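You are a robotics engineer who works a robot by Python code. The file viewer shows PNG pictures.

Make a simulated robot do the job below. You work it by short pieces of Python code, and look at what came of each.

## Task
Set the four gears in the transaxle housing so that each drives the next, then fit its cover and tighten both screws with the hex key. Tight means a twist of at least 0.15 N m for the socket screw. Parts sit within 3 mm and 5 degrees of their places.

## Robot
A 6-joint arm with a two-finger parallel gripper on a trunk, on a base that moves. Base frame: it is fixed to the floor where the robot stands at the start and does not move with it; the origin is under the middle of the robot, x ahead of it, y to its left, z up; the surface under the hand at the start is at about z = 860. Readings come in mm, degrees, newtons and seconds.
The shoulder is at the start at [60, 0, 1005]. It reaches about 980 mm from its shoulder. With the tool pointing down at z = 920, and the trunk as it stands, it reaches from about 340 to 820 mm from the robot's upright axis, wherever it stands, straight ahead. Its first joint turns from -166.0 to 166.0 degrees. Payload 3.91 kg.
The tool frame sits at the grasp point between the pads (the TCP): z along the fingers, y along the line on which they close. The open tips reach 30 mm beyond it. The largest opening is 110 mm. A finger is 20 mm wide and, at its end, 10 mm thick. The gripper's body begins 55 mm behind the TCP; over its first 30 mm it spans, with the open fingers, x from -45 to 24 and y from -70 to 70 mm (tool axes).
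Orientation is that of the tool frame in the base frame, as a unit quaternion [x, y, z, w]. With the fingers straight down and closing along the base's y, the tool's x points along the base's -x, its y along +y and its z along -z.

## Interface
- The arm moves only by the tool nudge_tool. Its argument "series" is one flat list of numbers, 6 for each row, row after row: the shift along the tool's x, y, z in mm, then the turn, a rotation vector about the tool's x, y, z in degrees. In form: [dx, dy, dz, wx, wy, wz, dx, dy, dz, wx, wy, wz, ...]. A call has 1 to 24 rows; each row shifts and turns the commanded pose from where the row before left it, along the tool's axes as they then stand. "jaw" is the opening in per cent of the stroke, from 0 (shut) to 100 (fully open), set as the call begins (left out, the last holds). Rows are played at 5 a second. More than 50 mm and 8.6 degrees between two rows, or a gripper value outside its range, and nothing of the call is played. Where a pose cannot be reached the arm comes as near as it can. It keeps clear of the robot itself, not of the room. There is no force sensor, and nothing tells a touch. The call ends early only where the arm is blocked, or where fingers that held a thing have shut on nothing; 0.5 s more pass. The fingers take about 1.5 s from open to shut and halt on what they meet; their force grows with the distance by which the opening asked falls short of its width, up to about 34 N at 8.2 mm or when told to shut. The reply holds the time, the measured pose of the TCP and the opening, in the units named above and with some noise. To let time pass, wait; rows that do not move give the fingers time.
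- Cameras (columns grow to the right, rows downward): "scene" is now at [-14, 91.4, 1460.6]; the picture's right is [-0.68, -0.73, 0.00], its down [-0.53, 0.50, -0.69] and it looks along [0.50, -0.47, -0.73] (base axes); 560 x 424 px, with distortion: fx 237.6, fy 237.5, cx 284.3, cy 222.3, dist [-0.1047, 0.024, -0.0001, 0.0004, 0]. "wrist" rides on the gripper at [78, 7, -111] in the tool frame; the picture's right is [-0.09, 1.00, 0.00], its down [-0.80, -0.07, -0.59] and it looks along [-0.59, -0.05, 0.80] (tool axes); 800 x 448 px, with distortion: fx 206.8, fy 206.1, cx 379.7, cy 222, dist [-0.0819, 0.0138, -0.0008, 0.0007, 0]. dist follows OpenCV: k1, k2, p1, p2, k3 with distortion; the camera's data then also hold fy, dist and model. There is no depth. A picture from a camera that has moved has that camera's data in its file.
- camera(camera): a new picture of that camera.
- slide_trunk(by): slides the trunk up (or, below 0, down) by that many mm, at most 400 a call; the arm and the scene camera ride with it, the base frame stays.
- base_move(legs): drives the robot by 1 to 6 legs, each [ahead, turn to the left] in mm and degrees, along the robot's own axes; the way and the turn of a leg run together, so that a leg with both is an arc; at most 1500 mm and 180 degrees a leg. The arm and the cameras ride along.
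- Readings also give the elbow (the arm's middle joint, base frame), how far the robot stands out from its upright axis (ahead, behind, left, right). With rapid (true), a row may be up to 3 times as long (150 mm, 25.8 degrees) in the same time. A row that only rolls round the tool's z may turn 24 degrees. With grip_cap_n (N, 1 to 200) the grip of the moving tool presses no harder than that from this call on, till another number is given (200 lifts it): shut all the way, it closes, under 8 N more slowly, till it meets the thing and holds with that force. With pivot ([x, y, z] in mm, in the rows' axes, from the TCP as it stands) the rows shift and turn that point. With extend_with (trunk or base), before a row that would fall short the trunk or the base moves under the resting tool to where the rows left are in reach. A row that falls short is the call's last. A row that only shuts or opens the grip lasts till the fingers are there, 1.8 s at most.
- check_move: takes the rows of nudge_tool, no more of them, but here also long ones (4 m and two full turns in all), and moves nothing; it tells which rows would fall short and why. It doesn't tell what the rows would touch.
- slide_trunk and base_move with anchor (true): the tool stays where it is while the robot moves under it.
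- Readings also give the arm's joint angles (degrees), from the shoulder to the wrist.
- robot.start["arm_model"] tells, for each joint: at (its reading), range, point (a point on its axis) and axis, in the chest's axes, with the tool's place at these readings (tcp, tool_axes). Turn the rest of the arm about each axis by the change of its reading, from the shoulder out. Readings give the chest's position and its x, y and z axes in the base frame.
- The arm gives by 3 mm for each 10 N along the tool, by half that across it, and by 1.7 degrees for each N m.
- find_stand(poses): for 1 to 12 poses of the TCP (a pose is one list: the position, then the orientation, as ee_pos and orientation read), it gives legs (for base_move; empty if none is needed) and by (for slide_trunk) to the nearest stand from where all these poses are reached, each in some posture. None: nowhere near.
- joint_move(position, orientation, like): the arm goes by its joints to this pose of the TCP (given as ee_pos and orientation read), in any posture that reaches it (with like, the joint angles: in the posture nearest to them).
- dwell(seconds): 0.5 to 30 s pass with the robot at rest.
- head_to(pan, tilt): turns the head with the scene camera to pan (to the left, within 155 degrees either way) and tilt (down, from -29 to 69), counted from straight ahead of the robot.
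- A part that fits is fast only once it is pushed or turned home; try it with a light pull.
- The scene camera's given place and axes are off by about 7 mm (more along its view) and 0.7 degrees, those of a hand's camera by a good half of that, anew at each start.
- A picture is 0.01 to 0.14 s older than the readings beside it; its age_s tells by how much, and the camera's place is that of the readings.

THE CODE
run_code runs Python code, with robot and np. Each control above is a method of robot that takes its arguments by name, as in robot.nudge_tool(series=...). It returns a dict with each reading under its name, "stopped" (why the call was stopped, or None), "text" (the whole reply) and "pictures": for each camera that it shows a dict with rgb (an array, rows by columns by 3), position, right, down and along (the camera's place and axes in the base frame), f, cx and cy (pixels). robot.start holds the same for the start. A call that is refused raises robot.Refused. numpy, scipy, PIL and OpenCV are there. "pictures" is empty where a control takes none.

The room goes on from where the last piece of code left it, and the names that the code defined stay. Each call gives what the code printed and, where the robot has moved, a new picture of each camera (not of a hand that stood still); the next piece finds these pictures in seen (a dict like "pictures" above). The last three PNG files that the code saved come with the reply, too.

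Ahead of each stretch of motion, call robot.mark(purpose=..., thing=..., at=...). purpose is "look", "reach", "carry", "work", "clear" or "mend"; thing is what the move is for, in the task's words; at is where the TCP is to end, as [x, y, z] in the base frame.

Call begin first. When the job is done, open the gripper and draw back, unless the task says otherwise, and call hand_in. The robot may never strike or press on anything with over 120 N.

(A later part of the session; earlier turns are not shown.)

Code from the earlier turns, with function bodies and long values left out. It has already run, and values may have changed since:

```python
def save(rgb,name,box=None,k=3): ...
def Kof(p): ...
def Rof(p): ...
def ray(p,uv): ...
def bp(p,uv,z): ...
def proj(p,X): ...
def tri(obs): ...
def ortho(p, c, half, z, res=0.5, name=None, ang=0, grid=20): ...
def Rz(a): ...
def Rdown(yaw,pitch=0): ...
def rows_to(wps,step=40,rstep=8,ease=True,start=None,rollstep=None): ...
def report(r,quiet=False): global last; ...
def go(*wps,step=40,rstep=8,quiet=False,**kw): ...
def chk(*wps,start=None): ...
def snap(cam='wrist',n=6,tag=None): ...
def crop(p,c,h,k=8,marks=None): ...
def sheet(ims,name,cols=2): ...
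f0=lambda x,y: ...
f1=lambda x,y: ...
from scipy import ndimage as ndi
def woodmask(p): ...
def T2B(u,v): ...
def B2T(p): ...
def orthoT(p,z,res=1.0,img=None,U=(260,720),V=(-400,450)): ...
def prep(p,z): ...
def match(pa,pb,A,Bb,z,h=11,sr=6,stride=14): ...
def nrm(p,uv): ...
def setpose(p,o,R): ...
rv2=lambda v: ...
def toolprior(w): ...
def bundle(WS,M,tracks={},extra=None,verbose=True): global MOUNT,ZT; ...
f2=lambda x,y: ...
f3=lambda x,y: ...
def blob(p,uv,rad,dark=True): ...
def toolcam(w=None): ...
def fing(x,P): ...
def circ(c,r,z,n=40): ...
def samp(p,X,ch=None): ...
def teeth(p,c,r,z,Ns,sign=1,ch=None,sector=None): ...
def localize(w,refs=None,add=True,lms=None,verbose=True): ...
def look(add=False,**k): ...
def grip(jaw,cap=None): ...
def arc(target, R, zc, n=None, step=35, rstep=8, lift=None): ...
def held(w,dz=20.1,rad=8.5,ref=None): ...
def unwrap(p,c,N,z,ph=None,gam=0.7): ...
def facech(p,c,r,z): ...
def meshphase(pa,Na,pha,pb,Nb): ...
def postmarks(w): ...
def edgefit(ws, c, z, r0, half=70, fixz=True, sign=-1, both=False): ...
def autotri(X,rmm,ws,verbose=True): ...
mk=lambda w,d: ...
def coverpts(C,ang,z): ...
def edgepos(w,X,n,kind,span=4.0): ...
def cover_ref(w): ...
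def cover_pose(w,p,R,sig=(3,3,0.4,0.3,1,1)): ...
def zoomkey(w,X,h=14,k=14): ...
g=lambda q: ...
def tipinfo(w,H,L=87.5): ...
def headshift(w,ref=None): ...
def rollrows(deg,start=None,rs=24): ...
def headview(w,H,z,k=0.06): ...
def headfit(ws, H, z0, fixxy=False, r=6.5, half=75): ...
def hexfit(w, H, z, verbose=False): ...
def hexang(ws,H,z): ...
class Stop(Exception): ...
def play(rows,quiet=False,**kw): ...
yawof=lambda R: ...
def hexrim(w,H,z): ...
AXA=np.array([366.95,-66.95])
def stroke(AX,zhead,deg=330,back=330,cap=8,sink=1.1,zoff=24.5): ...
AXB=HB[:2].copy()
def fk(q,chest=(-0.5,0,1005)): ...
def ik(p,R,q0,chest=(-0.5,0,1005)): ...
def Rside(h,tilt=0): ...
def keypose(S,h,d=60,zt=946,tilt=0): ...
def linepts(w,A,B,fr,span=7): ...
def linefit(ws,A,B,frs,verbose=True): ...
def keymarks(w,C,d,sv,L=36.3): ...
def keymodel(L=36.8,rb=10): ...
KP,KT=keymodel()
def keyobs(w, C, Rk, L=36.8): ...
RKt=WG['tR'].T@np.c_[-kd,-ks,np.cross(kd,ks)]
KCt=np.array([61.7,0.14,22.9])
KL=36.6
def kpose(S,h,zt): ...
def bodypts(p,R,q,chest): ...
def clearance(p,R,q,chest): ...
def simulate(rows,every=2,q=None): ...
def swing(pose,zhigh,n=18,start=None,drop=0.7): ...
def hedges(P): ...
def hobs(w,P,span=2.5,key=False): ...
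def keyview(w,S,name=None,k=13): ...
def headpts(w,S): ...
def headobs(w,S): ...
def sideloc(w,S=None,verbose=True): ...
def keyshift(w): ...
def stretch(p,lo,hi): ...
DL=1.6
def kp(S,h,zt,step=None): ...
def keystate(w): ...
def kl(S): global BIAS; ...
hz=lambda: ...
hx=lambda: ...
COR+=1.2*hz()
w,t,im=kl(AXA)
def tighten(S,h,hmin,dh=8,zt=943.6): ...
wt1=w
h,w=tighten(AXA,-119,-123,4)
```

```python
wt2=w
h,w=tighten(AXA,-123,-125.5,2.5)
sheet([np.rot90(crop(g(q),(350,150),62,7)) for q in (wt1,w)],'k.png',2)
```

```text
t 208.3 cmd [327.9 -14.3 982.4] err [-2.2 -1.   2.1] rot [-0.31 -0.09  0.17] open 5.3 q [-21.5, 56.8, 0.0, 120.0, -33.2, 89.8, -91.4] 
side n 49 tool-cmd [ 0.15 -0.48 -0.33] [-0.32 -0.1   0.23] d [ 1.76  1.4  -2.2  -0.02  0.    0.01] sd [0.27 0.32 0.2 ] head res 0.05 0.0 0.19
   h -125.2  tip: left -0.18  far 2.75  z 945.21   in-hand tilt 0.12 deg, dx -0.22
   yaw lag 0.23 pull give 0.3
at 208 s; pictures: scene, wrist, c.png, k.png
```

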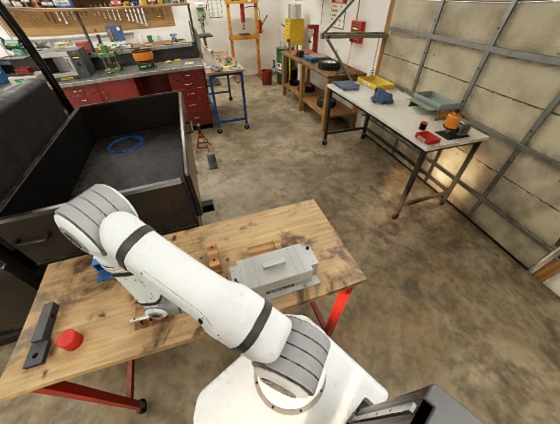

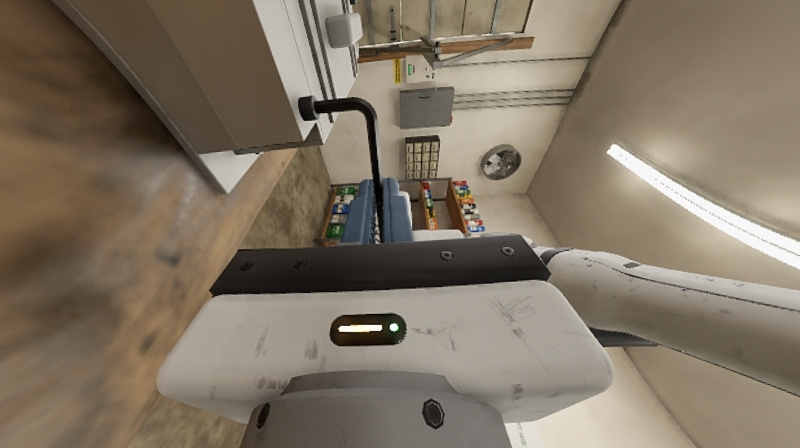

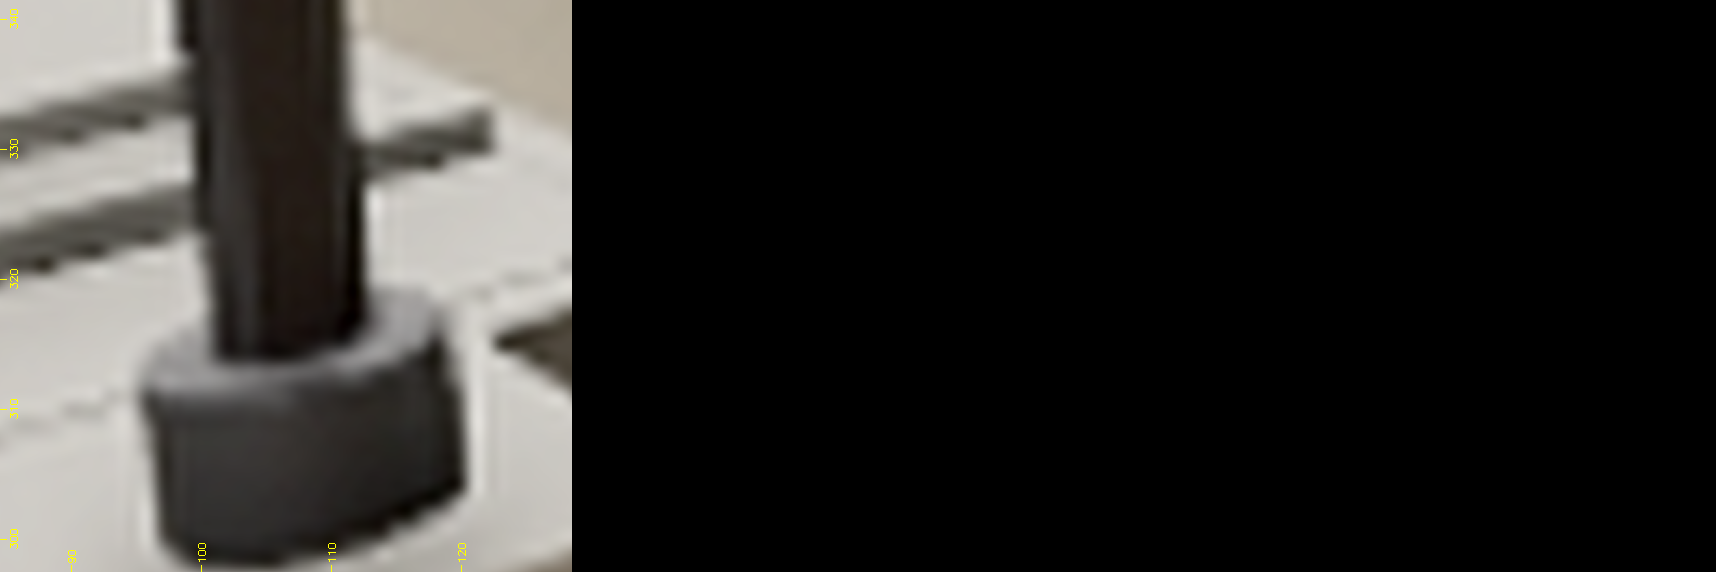

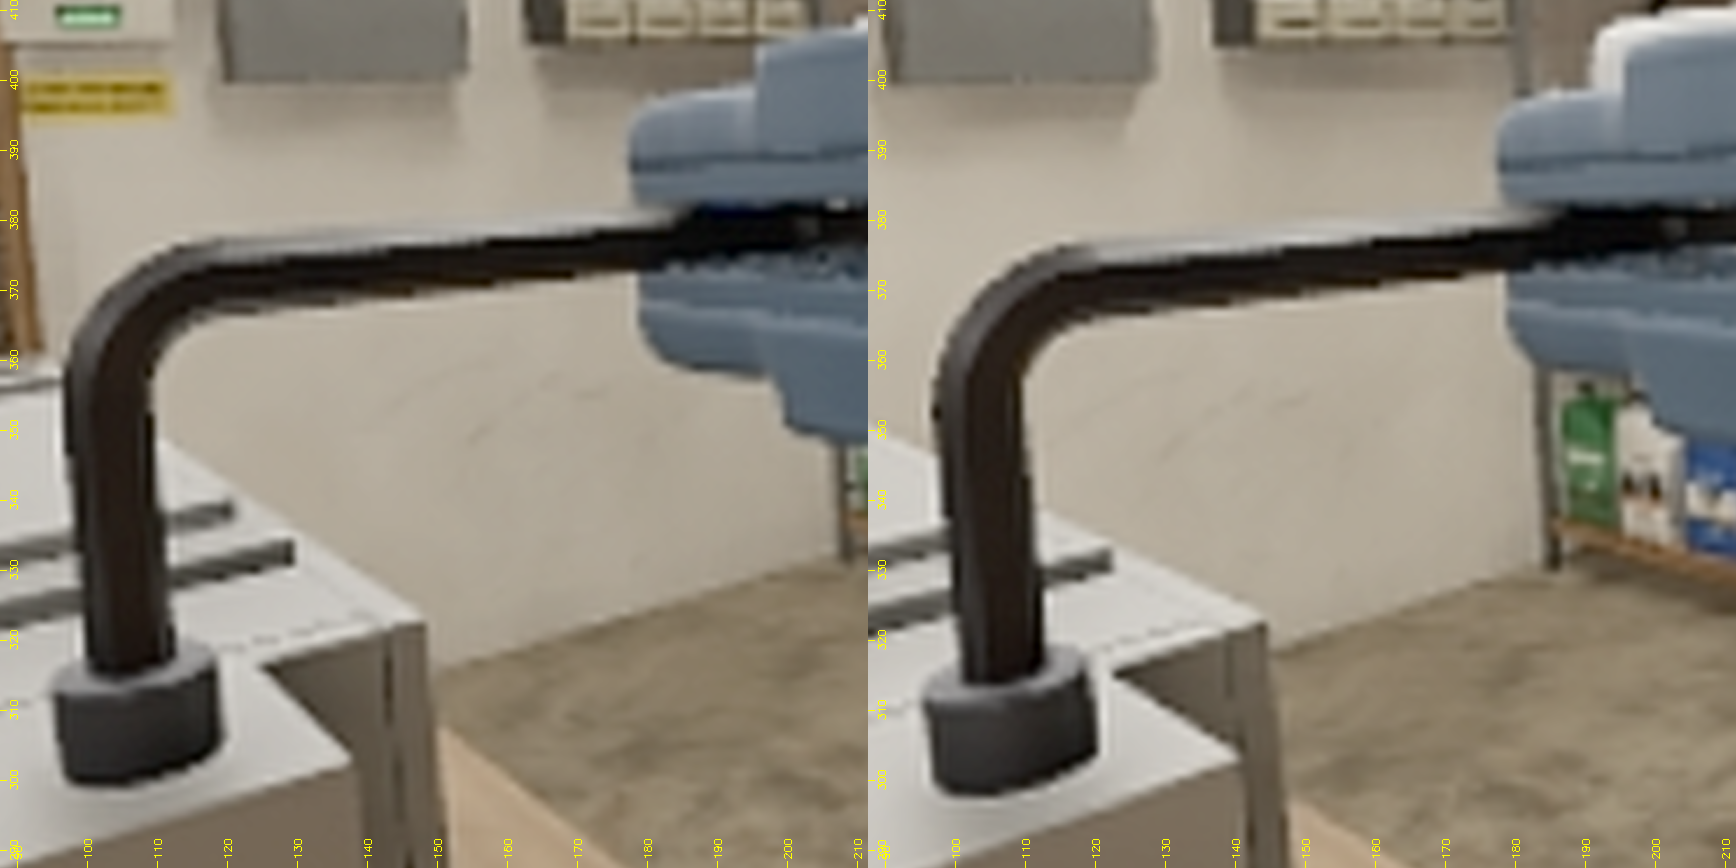

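```python
robot.mark(purpose='carry',thing='hex key',at=list(kp(AXB,60,953)[0].round()))
COR+=0.8*hz()
r=go(kp(AXA,-122,944.5),kp(AXA,-120,947)); w,t,im=kl(AXA); ims=[im]; print('pull give',((w['tp']-w['cp'])@hz()).round(2)); t_in=t
r=go(kp(AXA,-120,956,3)); w,t,im=kl(AXA); ims.append(im); print('pull give',((w['tp']-w['cp'])@hz()).round(2)); keyobs(w,KCt,RKt); WA_out=w
sheet(ims,'c.png',2)
def between(S0,h0,S1,h1,zt0,zt1,zhigh,tilt,n):
    out=[]
    for t in np.linspace(0,1,n+1)[1:]:
        e=0.85*t+0.15*(3*t*t-2*t**3); pe=3*t*t-2*t**3; b=np.sin(np.pi*t)**0.8
        p,R=kp(S0+(S1-S0)*pe,h0+(h1-h0)*e,zt0+(zt1-zt0)*t+zhigh*b); out.append((p,R@rv2([tilt*np.sin(np.pi*t)**2,0,0]),50))
    return out
for HBs in (-300,-360):
    SW=rows_to(between(AXA,-120,AXB,HBs,956,956,50,20,int((-120-HBs)/7.3)),rstep=8.55); print(HBs,len(SW))
    q=simulate(SW,3); simulate(rows_to([kp(AXB,h,945) for h in np.arange(HBs,HBs-41,-8.)],start=SW[-1][1:]),1,q)
```

```text
t 209.2 cmd [322.6 -18.8 985.8] err [-0.9 -1.5  0.1] rot [ 0.19 -0.28 -0.19] open 5.3 q [-23.3, 55.9, 0.0, 123.1, -36.6, 87.6, -90.4] 
side n 42 tool-cmd [ 0.92 -0.06 -2.06] [ 0.14 -0.26 -0.12] d [ 1.57  1.44 -1.63 -0.01  0.    0.  ] sd [0.23 0.32 0.2 ] head res 0.09 0.05 0.22
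   h -120.0  tip: left -0.22  far 2.85  z 946.46   in-hand tilt -0.00 deg, dx -0.32
pull give -0.4
t 210.1 cmd [322.6 -18.8 994.8] err [-0.6 -1.2 -1.5] rot [ 0.04 -0.24 -0.19] open 5.3 q [-23.3, 54.6, 0.0, 123.6, -36.5, 88.2, -90.8] 
side n 43 tool-cmd [ 1.67  0.46 -2.24] [ 0.05 -0.28 -0.17] d [ 2.89  1.63 -1.1   0.02 -0.03  0.02] sd [0.23 0.32 0.22] head res 0.29 0.12 0.16
   h -120.1  tip: left 0.18  far 2.13  z 955.36   in-hand tilt -0.00 deg, dx -0.33
pull give -1.22
long mid [1.06 1.06 1.14 1.1  1.22 1.2  0.98 1.24 0.92] w 4.6
short mid [-0.3  -0.34 -0.4  -0.38 -0.32 -0.22 -0.14 -0.3 ] w 6.72 end 38.44
-300 24
0 [ 328.  -16. 1005.] [-21.  54.   0. 121. -32.  91. -93.] margin 24 clear (22, 'housing', 27) tipz 967
3 [ 346.  -25. 1024.] [-11.  50.   0. 115. -22.  96. -95.] margin 19 clear (40, 'housing', 27) tipz 984
6 [ 364.  -59. 1036.] [  3.  47.   0. 110. -12.  97. -95.] margin 18 clear (41, 'housing', 9) tipz 995
9 [ 379. -115. 1043.] [ 18.  46.   0. 105.  -4.  97. -92.] margin 18 clear (35, 'handle', 27) tipz 1000
12 [ 387. -184. 1044.] [ 32.  49.   0.  98.   5. 101. -87.] margin 14 clear (36, 'handle', 27) tipz 1001
15 [ 386. -257. 1039.] [ 46.  54.   0.  89.  16. 107. -80.] margin 8 clear (46, 'handle', 27) tipz 997
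18 [ 377. -323. 1028.] [ 57.  61.   0.  82.  29. 112. -72.] margin 3 clear (44, 'housing', 27) tipz 988
21 [ 361. -370. 1012.] [ 67.  64.   0.  82.  43. 111. -67.] margin 4 clear (29, 'housing', 27) tipz 974
23 [ 350. -387.  995.] [ 72.  65.   0.  85.  51. 106. -67.] margin 9 clear (13, 'housing', 27) tipz 957
0 [ 350. -387.  984.] [ 72.  66.   0.  85.  51. 106. -68.] margin 9 clear (2, 'housing', 27) tipz 946
1 [ 342. -392.  984.] [ 74.  65.   0.  89.  55. 102. -69.] margin 13 clear (2, 'housing', 27) tipz 946
2 [ 334. -397.  984.] [ 77.  63.   0.  94.  60.  99. -70.] margin 16 clear (2, 'housing', 27) tipz 946
3 [ 326. -400.  984.] [ 79.  62.   0.  99.  65.  95. -72.] margin 20 clear (2, 'housing', 27) tipz 946
4 [ 317. -402.  984.] [ 81.  60.   0. 104.  70.  92. -75.] margin 23 clear (2, 'housing', 27) tipz 946
5 [ 308. -403.  984.] [ 83.  59.   0. 109.  76.  90. -78.] margin 25 clear (2, 'housing', 27) tipz 946
-360 32
0 [ 328.  -15. 1003.] [-21.  54.   0. 121. -32.  91. -93.] margin 24 clear (20, 'housing', 27) tipz 965
3 [ 347.  -16. 1018.] [-12.  52.   0. 113. -21.  97. -95.] margin 18 clear (35, 'housing', 27) tipz 979
6 [ 367.  -36. 1030.] [ -0.  51.   0. 108. -11. 100. -94.] margin 15 clear (43, 'housing', 9) tipz 989
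9 [ 385.  -75. 1038.] [ 13.  49.   0. 104.  -0. 100. -90.] margin 15 clear (43, 'housing', 9) tipz 996
12 [ 398. -128. 1043.] [ 26.  48.   0. 101.   9. 100. -85.] margin 15 clear (35, 'handle', 27) tipz 1000
15 [ 400. -190. 1045.] [ 39.  48.   0.  98.  19.  99. -79.] margin 16 clear (37, 'handle', 27) tipz 1002
18 [ 391. -255. 1043.] [ 52.  50.   0.  97.  30.  98. -73.] margin 17 clear (36, 'handle', 27) tipz 1000
21 [ 373. -314. 1038.] [ 63.  51.   0.  97.  42.  96. -69.] margin 19 clear (45, 'housing', 9) tipz 996
24 [ 347. -361. 1030.] [ 73.  53.   0. 102.  56.  93. -69.] margin 22 clear (45, 'housing', 27) tipz 989
27 [ 318. -391. 1018.] [ 81.  54.   0. 109.  71.  90. -74.] margin 25 clear (35, 'housing', 27) tipz 979
30 [ 293. -400. 1003.] [ 86.  54.   0. 120.  87.  87. -84.] margin 27 clear (20, 'housing', 27) tipz 965
31 [ 285. -399.  995.] [ 87.  55.   0. 123.  93.  87. -88.] margin 24 clear (13, 'housing', 27) tipz 957
0 [ 285. -399.  984.] [ 87.  56.   0. 122.  93.  87. -89.] margin 25 clear (2, 'housing', 27) tipz 946
1 [ 277. -396.  984.] [ 88.  56.   0. 128. 100.  88. -94.] margin 19 clear (2, 'housing', 27) tipz 946
2 [ 269. -391.  984.] [ 88.  56.   0. 133. 108.  90. -98.] margin 14 clear (2, 'housing', 27) tipz 946
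3 [ 262. -385.  984.] [  87.   57.    0.  137.  117.   93. -102.] margin 10 clear (2, 'housing', 27) tipz 946
4 [ 256. -379.  984.] [  85.   58.    0.  142.  126.   99. -106.] margin 5 clear (2, 'housing', 27) tipz 946
5 [ 251. -371.  984.] [  82.   59.    0.  146.  136.  105. -107.] margin 1 clear (2, 'housing', 27) tipz 946
at 210 s; pictures: scene, wrist, c.png
```

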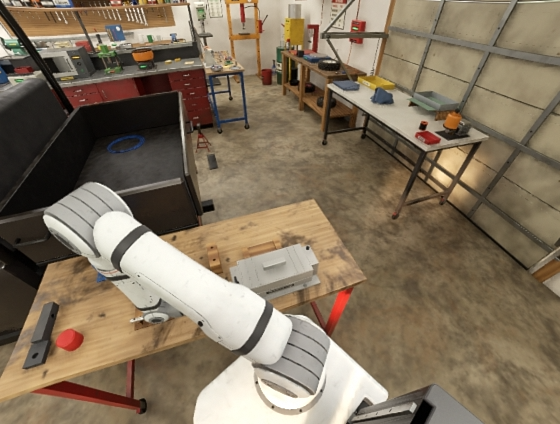

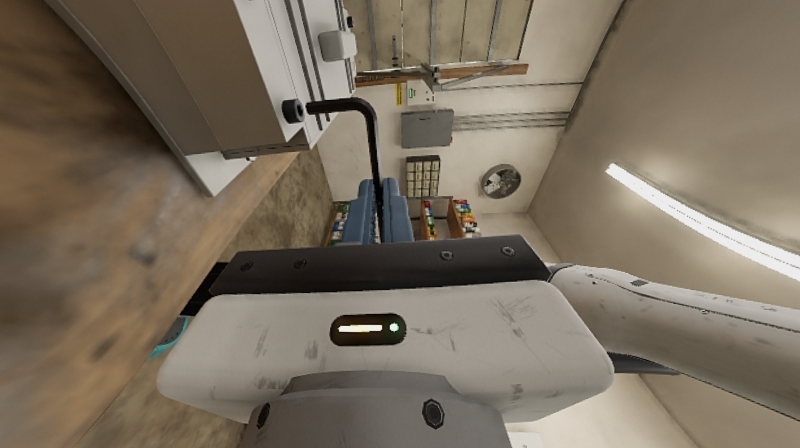

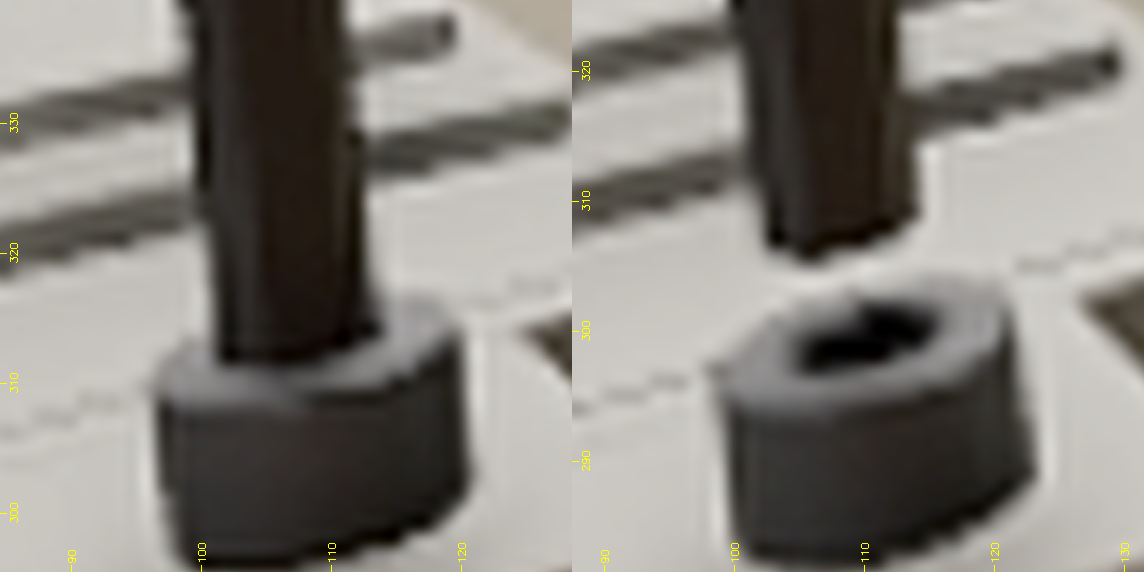

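```python
RKt=rv2([0,2.3,0])@RKt; KCt=np.array([61.65,0.14,20.4]); TIP=KCt+RKt@[0,-KL,0]; TIPC=TIP-[0,0,DL]; print(TIP); keyobs(WA_out,KCt,RKt); print(keystate(WA_out))
AXB=np.array([308.05,-336.3]); HB0=-301
COR=np.array([0.8,1.8,1.7])
SW=rows_to(between(AXA,-118,AXB,HB0,956,956,50,24,24),rstep=8.58); print(len(SW)); q=simulate(SW,4)
t=robot.check_move(series=[float(round(x,4)) for row in SW[:24] for x in row[0]])['text']; print(t)
if 'every row' in t:
    r=play(SW); w,t,im=kl(AXB); sheet([im],'c.png',1)
```

```text
[ 61.696253   -36.40928112  22.32559355]
long mid [0.98 0.84 1.06 0.98 1.16 1.14 0.9  1.2  0.86] w 4.6
short mid [-0.06 -0.08 -0.12 -0.14 -0.04  0.02  0.06 -0.14] w 6.68 end 37.56
(0.0025183630640082198, -0.029706190975862773)
24
0 [ 329.  -15. 1005.] [-21.  54.   0. 121. -32.  91. -93.] margin 24 clear (23, 'housing', 27) tipz 967
4 [ 353.  -31. 1029.] [ -6.  49.   0. 113. -18.  96. -96.] margin 19 clear (44, 'housing', 27) tipz 989
8 [ 375.  -92. 1042.] [ 13.  45.   0. 107.  -5.  94. -93.] margin 21 clear (38, 'handle', 27) tipz 1000
12 [ 389. -181. 1045.] [ 32.  47.   0.  99.   7.  97. -86.] margin 18 clear (38, 'handle', 27) tipz 1002
16 [ 385. -278. 1037.] [ 50.  55.   0.  88.  22. 106. -77.] margin 9 clear (51, 'housing', 27) tipz 995
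20 [ 367. -355. 1018.] [ 65.  62.   0.  83.  41. 110. -68.] margin 5 clear (35, 'housing', 27) tipz 980
23 [ 350. -384.  995.] [ 72.  64.   0.  88.  53. 104. -68.] margin 11 clear (13, 'housing', 27) tipz 958
every row is in reach
t 215.4 cmd [ 350.1 -384.   995.2] err [ 0.1 -1.6  0.1] rot [-0.1  -0.03  0.08] open 5.3 q [72.3, 64.0, 0.0, 87.7, 53.1, 104.6, -67.9] 
side n 48 tool-cmd [-2.23 -3.79 -0.71] [-0.14 -0.01  0.14] d [-1.9  -2.02 -1.32 -0.    0.04  0.  ] sd [0.23 0.28 0.22] head res 0.01 -0.04 0.08
   h 56.9  tip: left 0.72  far -0.93  z 959.59   in-hand tilt 2.39 deg, dx 0.61
at 215 s; pictures: scene, wrist, c.png
```

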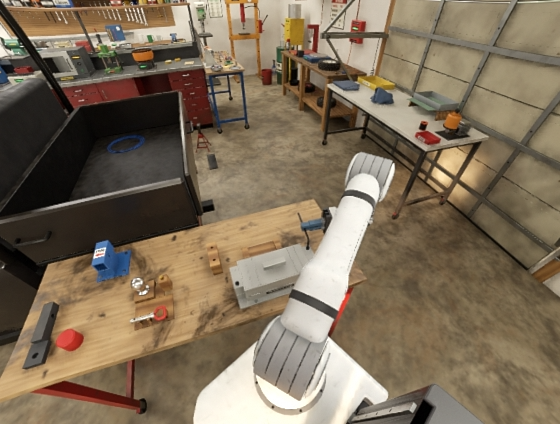

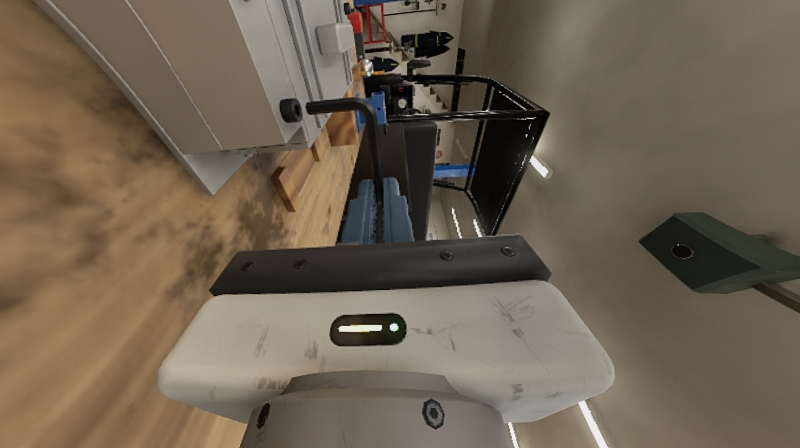

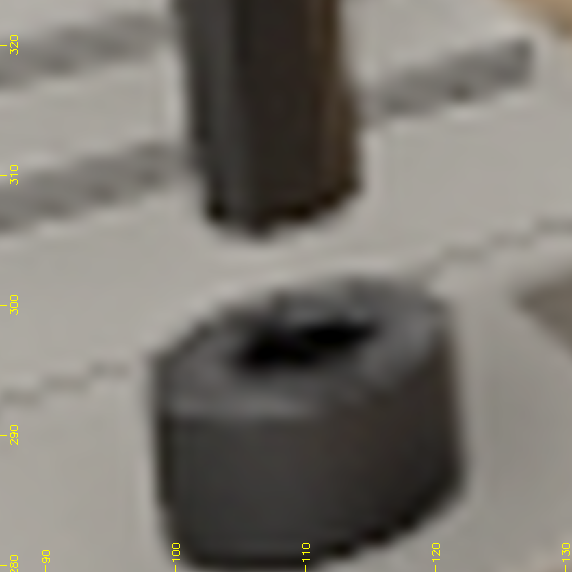

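```python
def keystate(w):
    tc=toolcam(w); out=[]
    for P,T in zip(KP[11:16],KT[11:16]):
        X=KCt+RKt@P; d=RKt@T; n=np.cross(d,X-tc['position']); n/=np.linalg.norm(n); t=np.arange(-5,5,0.04)
        v=np.mean([samp(tc,X+d*e+t[:,None]*n) for e in(-1.5,-.75,0,.75,1.5)],0); gr=np.gradient(ndi.gaussian_filter1d(v,5)); out.append((t[gr.argmin()],t[gr.argmax()]))
    out=np.array(out); ok=abs(np.diff(out)[:,0]-6.8)<0.5; m=np.median(out[ok].mean(1)) if ok.any() else 0; tilt=(m+0.07)/26
    return tilt,m+tilt*11
print(keystate(w))
robot.mark(purpose='work',thing='second screw',at=list(kp(AXB,HB0-22,945)[0].round()))
COR+=1.3*hz()+[0,0,-0.8]
r=go(kp(AXB,HB0,951.3,2.5)); w,t,im=kl(AXB); ims=[im]
if abs(t[0])<0.3 and abs(t[1]-0.4)<0.4:
    r=go(kp(AXB,HB0,947.7,1.2)); w,t,im=kl(AXB); ims.append(im)
sheet(ims,'c.png',2)
```

```text
(0.0019230769230770934, 0.0011538461538524517)
t 216.3 cmd [ 350.9 -382.9  989.7] err [-0.5 -0.3 -0.2] rot [ 0.05 -0.08 -0.07] open 5.3 q [72.2, 64.7, 0.0, 87.7, 53.2, 104.2, -68.4] 
side n 51 tool-cmd [-2.86 -3.15 -1.6 ] [-0.03 -0.05  0.03] d [-1.86 -2.71 -1.66 -0.04  0.07  0.01] sd [0.2  0.24 0.19] head res 0.06 0.01 -0.17
   h 56.8  tip: left 0.96  far 0.62  z 950.82   in-hand tilt 0.11 deg, dx 0.00
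at 216 s; pictures: scene, wrist, c.png
```

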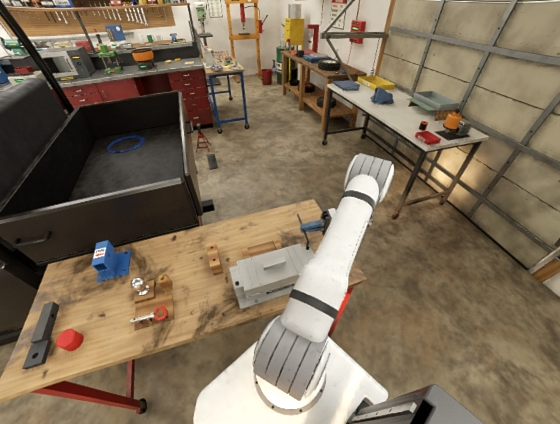

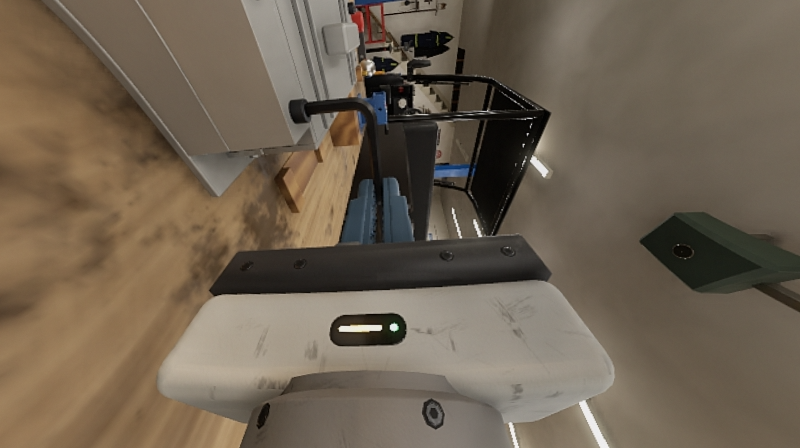

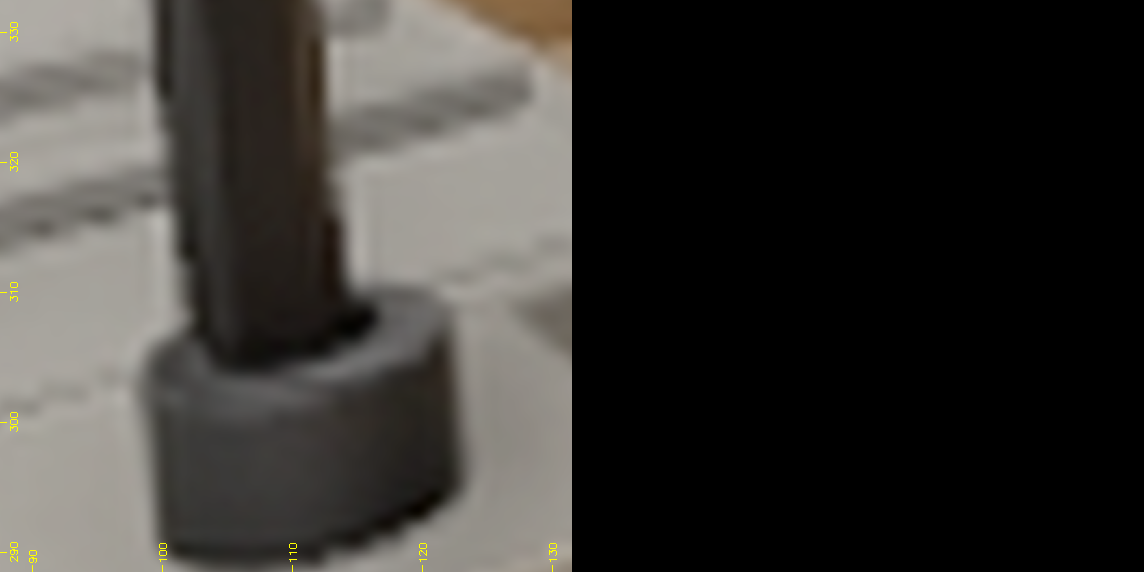

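```python
COR+=-0.95*hx()-0.15*hz()
r=go(kp(AXB,HB0,951.3)); w,t,im=kl(AXB); ims=[im]
if abs(t[0])<0.3 and abs(t[1]-0.4)<0.4:
    r=go(kp(AXB,HB0,947.9,1.2)); w,t,im=kl(AXB); ims.append(im)
sheet(ims,'c.png',2)
```

```text
t 216.8 cmd [ 351.6 -383.5  989.7] err [-0.4 -0.5  0.3] rot [-0.02 -0.06  0.11] open 5.3 q [72.2, 64.8, 0.0, 87.4, 53.2, 104.3, -68.2] 
side n 50 tool-cmd [-2.38 -2.63 -2.  ] [-0.01 -0.01  0.07] d [-2.05 -1.46 -2.23 -0.02  0.07  0.01] sd [0.24 0.29 0.21] head res 0.03 0.0 -0.16
   h 56.9  tip: left -0.07  far 1.12  z 950.47   in-hand tilt 0.11 deg, dx 0.00
at 217 s; pictures: scene, wrist, c.png
```

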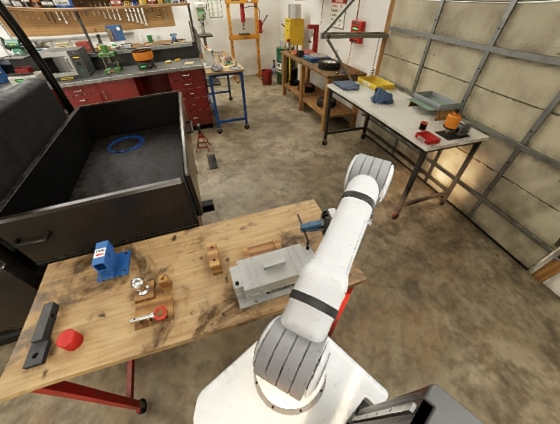

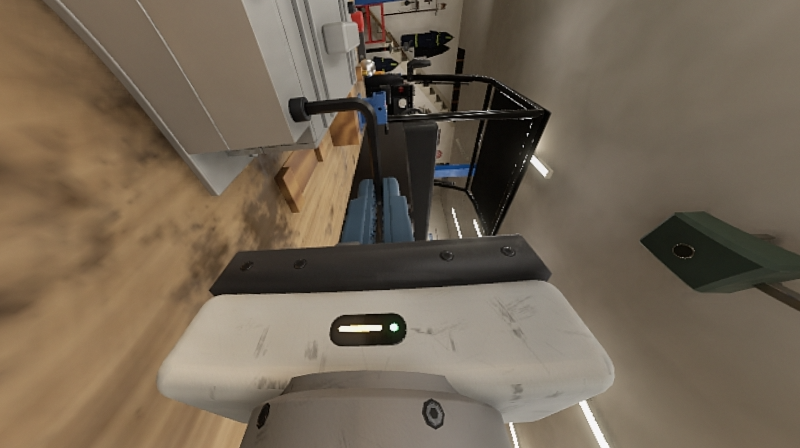

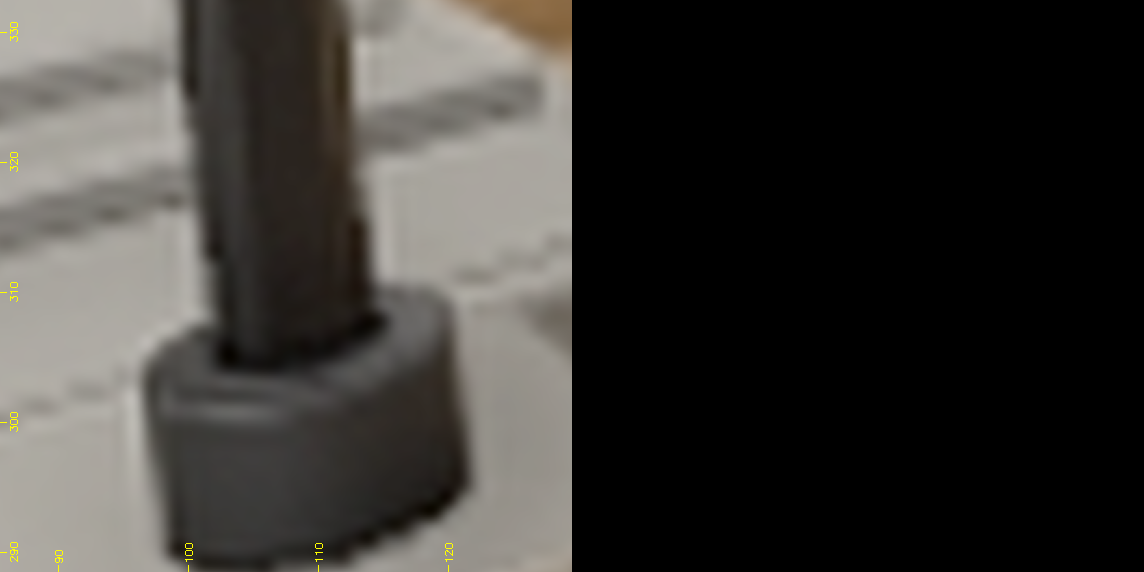

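```python
COR+=-0.3*hz()
r=go(kp(AXB,HB0,948.3,1.0)); w,t,im=kl(AXB); ims=[im]
if t[2]<948.6:
    r=go(kp(AXB,HB0,944.3,1.4)); w,t,im=kl(AXB); ims.append(im)
sheet(ims,'c.png',2)
```

```text
t 217.8 cmd [ 351.4 -383.8  986.7] err [ 0.2 -1.5  3.5] rot [ 0.32  0.26 -0.01] open 5.3 q [72.1, 65.1, 0.0, 87.2, 53.3, 104.4, -67.8] 
side n 51 tool-cmd [-1.7  -2.72 -0.14] [0.34 0.22 0.03] d [-1.59 -1.34 -2.85 -0.02  0.04 -0.  ] sd [0.23 0.3  0.2 ] head res -0.05 -0.07 0.02
   h 56.8  tip: left -0.22  far 1.30  z 950.18   in-hand tilt 0.46 deg, dx 0.23
at 218 s; pictures: scene, wrist, c.png
```

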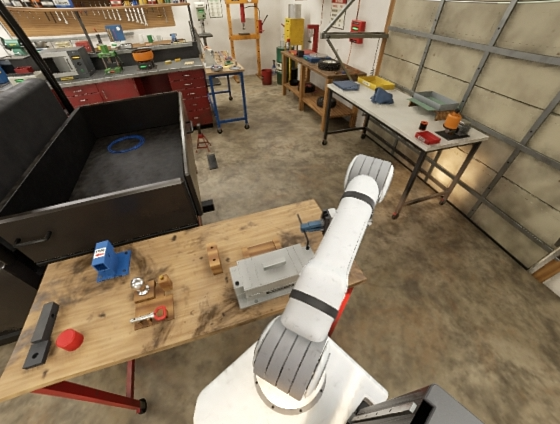

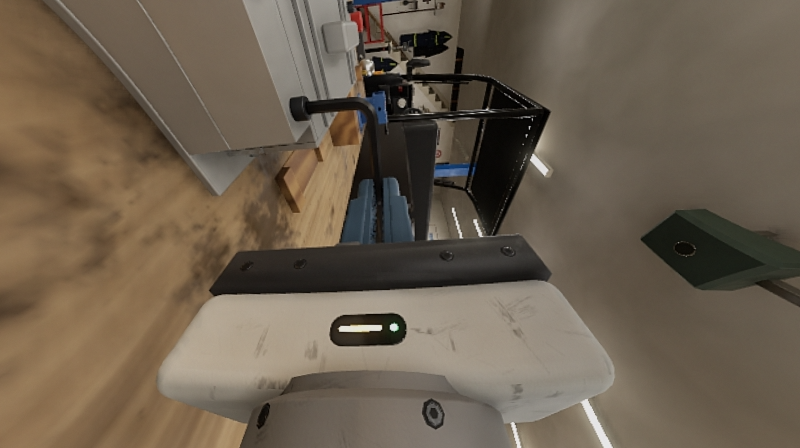

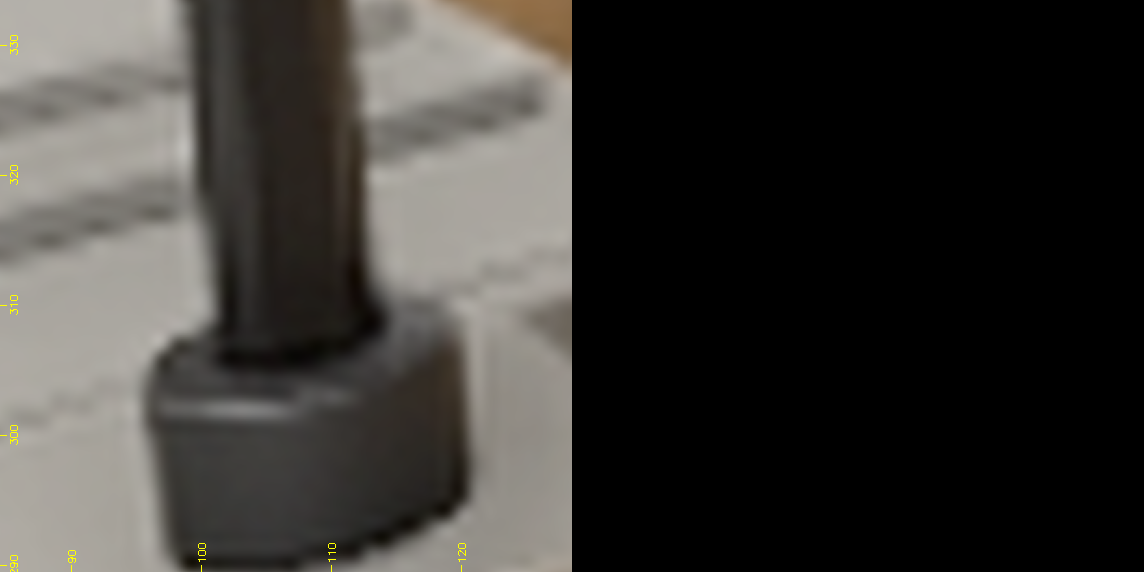

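```python
COR+=-0.6*hz()
r=go(kp(AXB,HB0,951.7)); w,t,im=kl(AXB); ims=[im]
if abs(t[0])<0.3 and abs(t[1]-0.4)<0.45:
    r=go(kp(AXB,HB0,948.6,1.0)); w,t,im=kl(AXB); ims.append(im)
    if t[2]<948.9:
        r=go(kp(AXB,HB0,944.3,1.4)); w,t,im=kl(AXB); ims.append(im)
sheet(ims,'c.png',3)
```

```text
t 218.3 cmd [ 351.1 -384.3  990.1] err [-0.3  1.4 -2.4] rot [ 0.08 -0.    0.  ] open 5.3 q [72.2, 64.9, 0.0, 87.2, 53.2, 104.4, -68.1] 
side n 44 tool-cmd [-1.36 -2.14 -3.11] [ 0.04 -0.03  0.05] d [-0.49 -2.23 -1.3   0.    0.01  0.01] sd [0.25 0.31 0.21] head res 0.01 0.01 0.14
   h 56.8  tip: left -0.54  far 1.26  z 949.98   in-hand tilt 0.29 deg, dx 0.12
at 218 s; pictures: scene, wrist, c.png
```

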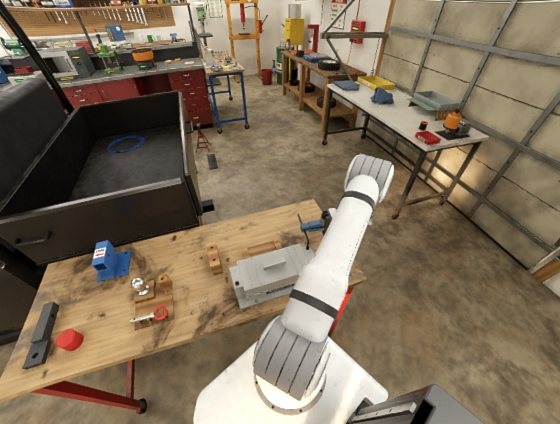

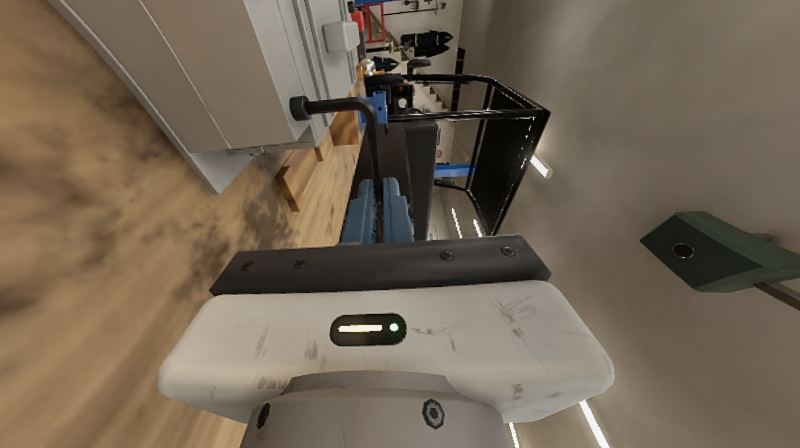

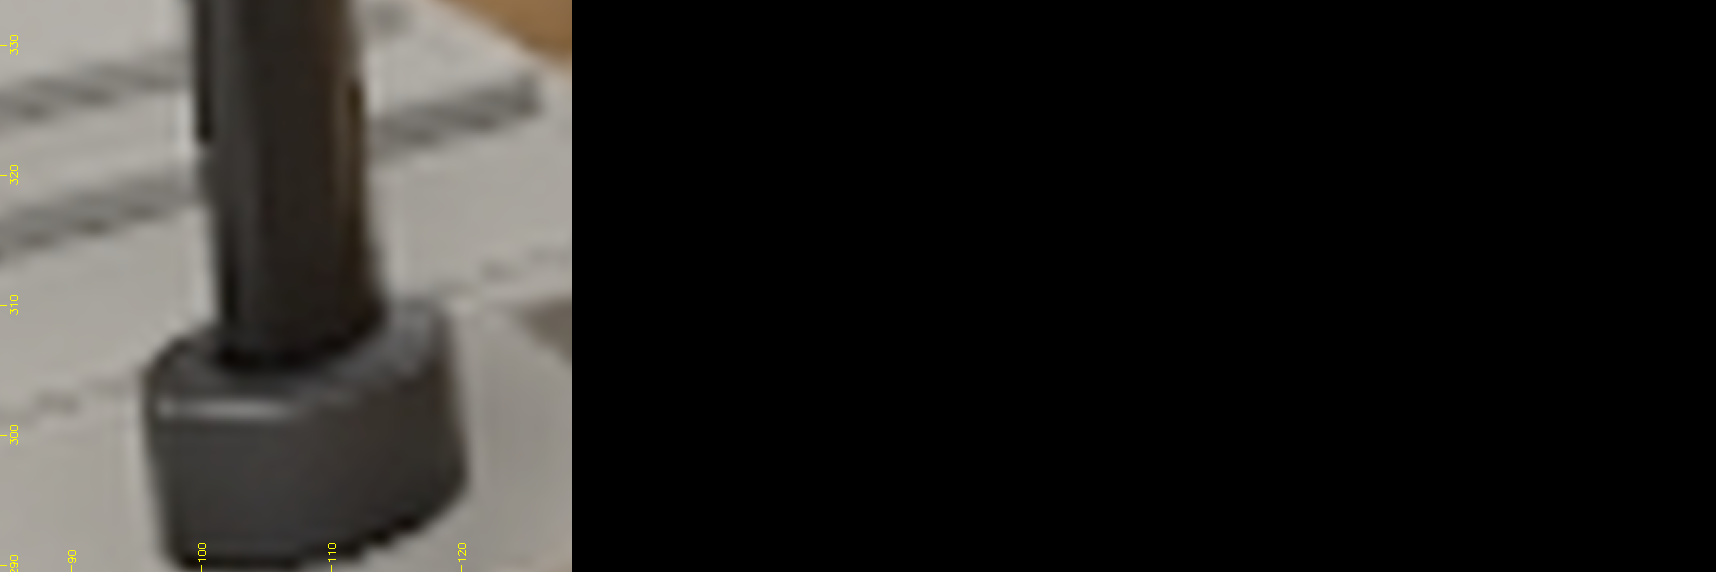

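```python
r=go(kp(AXB,HB0,955.5),kp(AXB,HB0,955.5),kp(AXB,HB0,951.5,2)); w,t,im=kl(AXB); ims=[im]
if abs(t[0])<0.3 and abs(t[1]-0.4)<0.45:
    r=go(kp(AXB,HB0,948.6,1.0)); w,t,im=kl(AXB); ims.append(im)
    if t[2]<948.9:
        r=go(kp(AXB,HB0,944.3,1.4)); w,t,im=kl(AXB); ims.append(im)
sheet(ims,'c.png',3)
```

```text
t 219.4 cmd [ 351.1 -384.3  989.9] err [-0.9 -1.  -0.2] rot [ 0.05 -0.08 -0.07] open 5.3 q [72.1, 64.8, 0.0, 87.3, 53.3, 104.3, -68.2] 
side n 51 tool-cmd [-1.75 -3.06 -2.11] [-0.04 -0.06  0.01] d [-1.11 -1.7  -1.73 -0.06  0.07  0.02] sd [0.21 0.27 0.2 ] head res 0.0 -0.05 -0.1
   h 56.8  tip: left -0.83  far 0.28  z 950.59   in-hand tilt 0.20 deg, dx 0.06
at 219 s; pictures: scene, wrist, c.png
```

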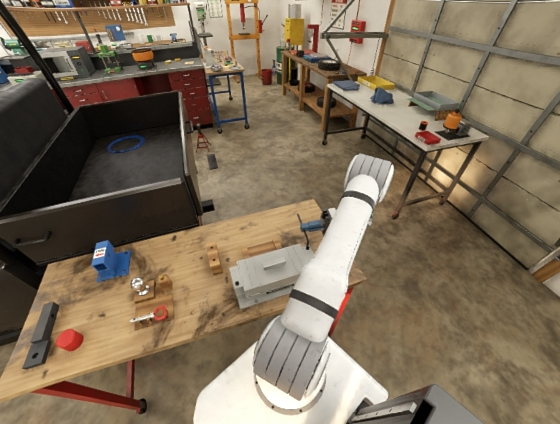

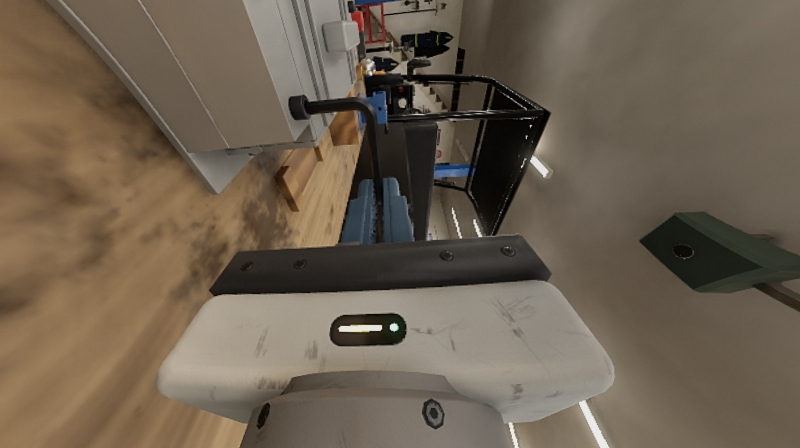

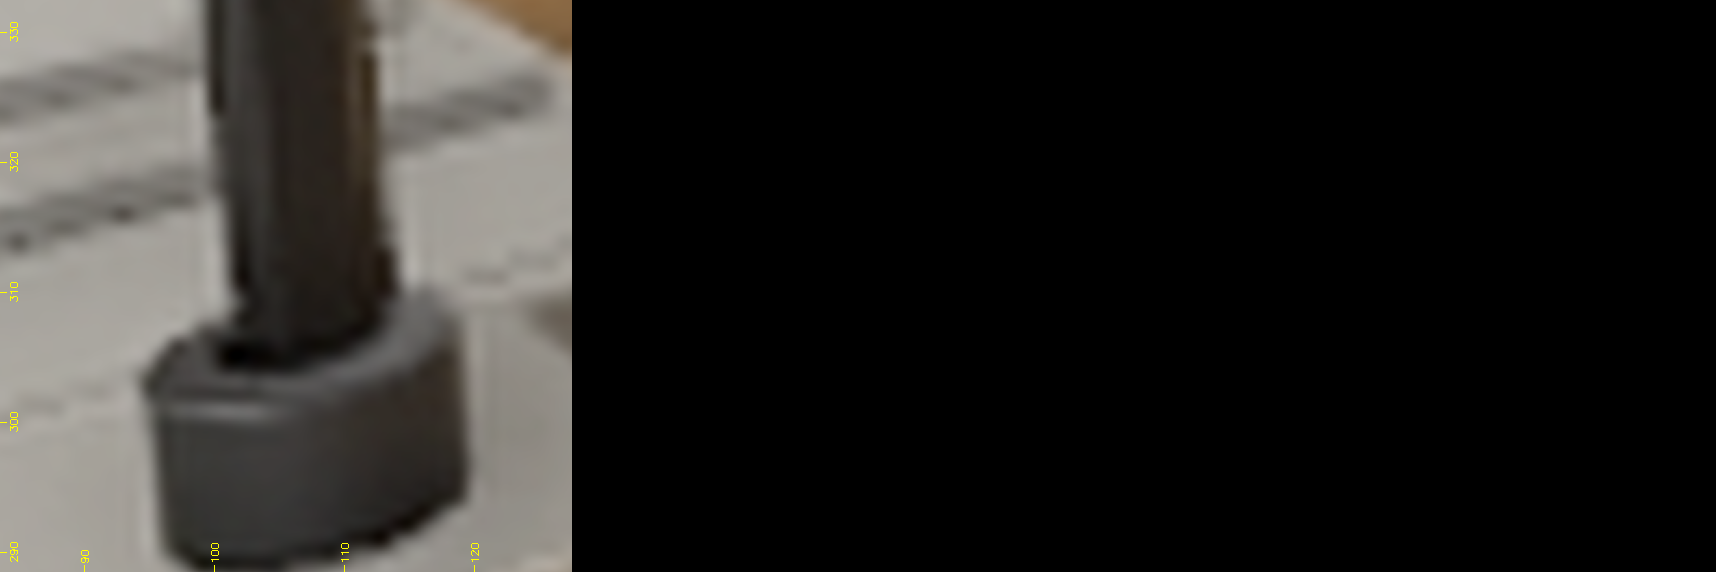

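```python
ims=[]
for i in range(3):
    COR+=-0.9*t[0]*hx()-0.6*(t[1]-0.45)*hz()
    r=go(kp(AXB,HB0,951.5)); w,t,im=kl(AXB)
    if abs(t[0])<0.25 and abs(t[1]-0.45)<0.4: break
ims.append(im)
if abs(t[0])<0.25 and abs(t[1]-0.45)<0.4:
    r=go(kp(AXB,HB0,949.0,0.9)); w,t,im=kl(AXB); ims.append(im)
    if t[2]<949.2:
        r=go(kp(AXB,HB0,944.3,1.4)); w,t,im=kl(AXB); ims.append(im)
sheet(ims,'c.png',3)
```

```text
t 219.8 cmd [ 350.5 -383.8  989.9] err [ 1.2 -0.8  0.2] rot [ 0.05 -0.08 -0.07] open 5.3 q [72.2, 64.7, 0.0, 87.6, 53.2, 104.2, -68.3] 
side n 54 tool-cmd [-1.46 -2.65 -1.45] [-0.03 -0.02  0.01] d [-1.74 -1.85 -1.98 -0.04  0.09  0.02] sd [0.22 0.27 0.21] head res 0.05 0.01 -0.28
   h 56.8  tip: left -0.10  far 0.87  z 951.24   in-hand tilt 0.15 deg, dx 0.03
t 220.1 cmd [ 350.3 -384.   989.9] err [ 1.4 -0.7  0.2] rot [ 0.05 -0.08 -0.07] open 5.3 q [72.2, 64.7, 0.0, 87.5, 53.2, 104.3, -68.3] 
side n 51 tool-cmd [-1.21 -2.34 -1.5 ] [-0.03 -0.03  0.02] d [-1.64 -1.62 -2.03 -0.04  0.07  0.03] sd [0.24 0.29 0.21] head res 0.02 -0.01 -0.22
   h 56.8  tip: left -0.06  far 1.01  z 951.19   in-hand tilt 0.15 deg, dx 0.03
t 220.6 cmd [ 350.1 -384.2  989.9] err [ 0.4 -0.3  0.2] rot [ 0.05 -0.08 -0.07] open 5.3 q [72.3, 64.7, 0.0, 87.4, 53.1, 104.3, -68.2] 
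side n 52 tool-cmd [-1.87 -3.17 -1.48] [-0.06 -0.01  0.05] d [-1.23 -2.75 -1.58 -0.03  0.07  0.01] sd [0.22 0.27 0.2 ] head res 0.08 0.02 -0.17
   h 56.8  tip: left 0.15  far -0.43  z 951.28   in-hand tilt 0.24 deg, dx 0.09
at 221 s; pictures: scene, wrist, c.png
```

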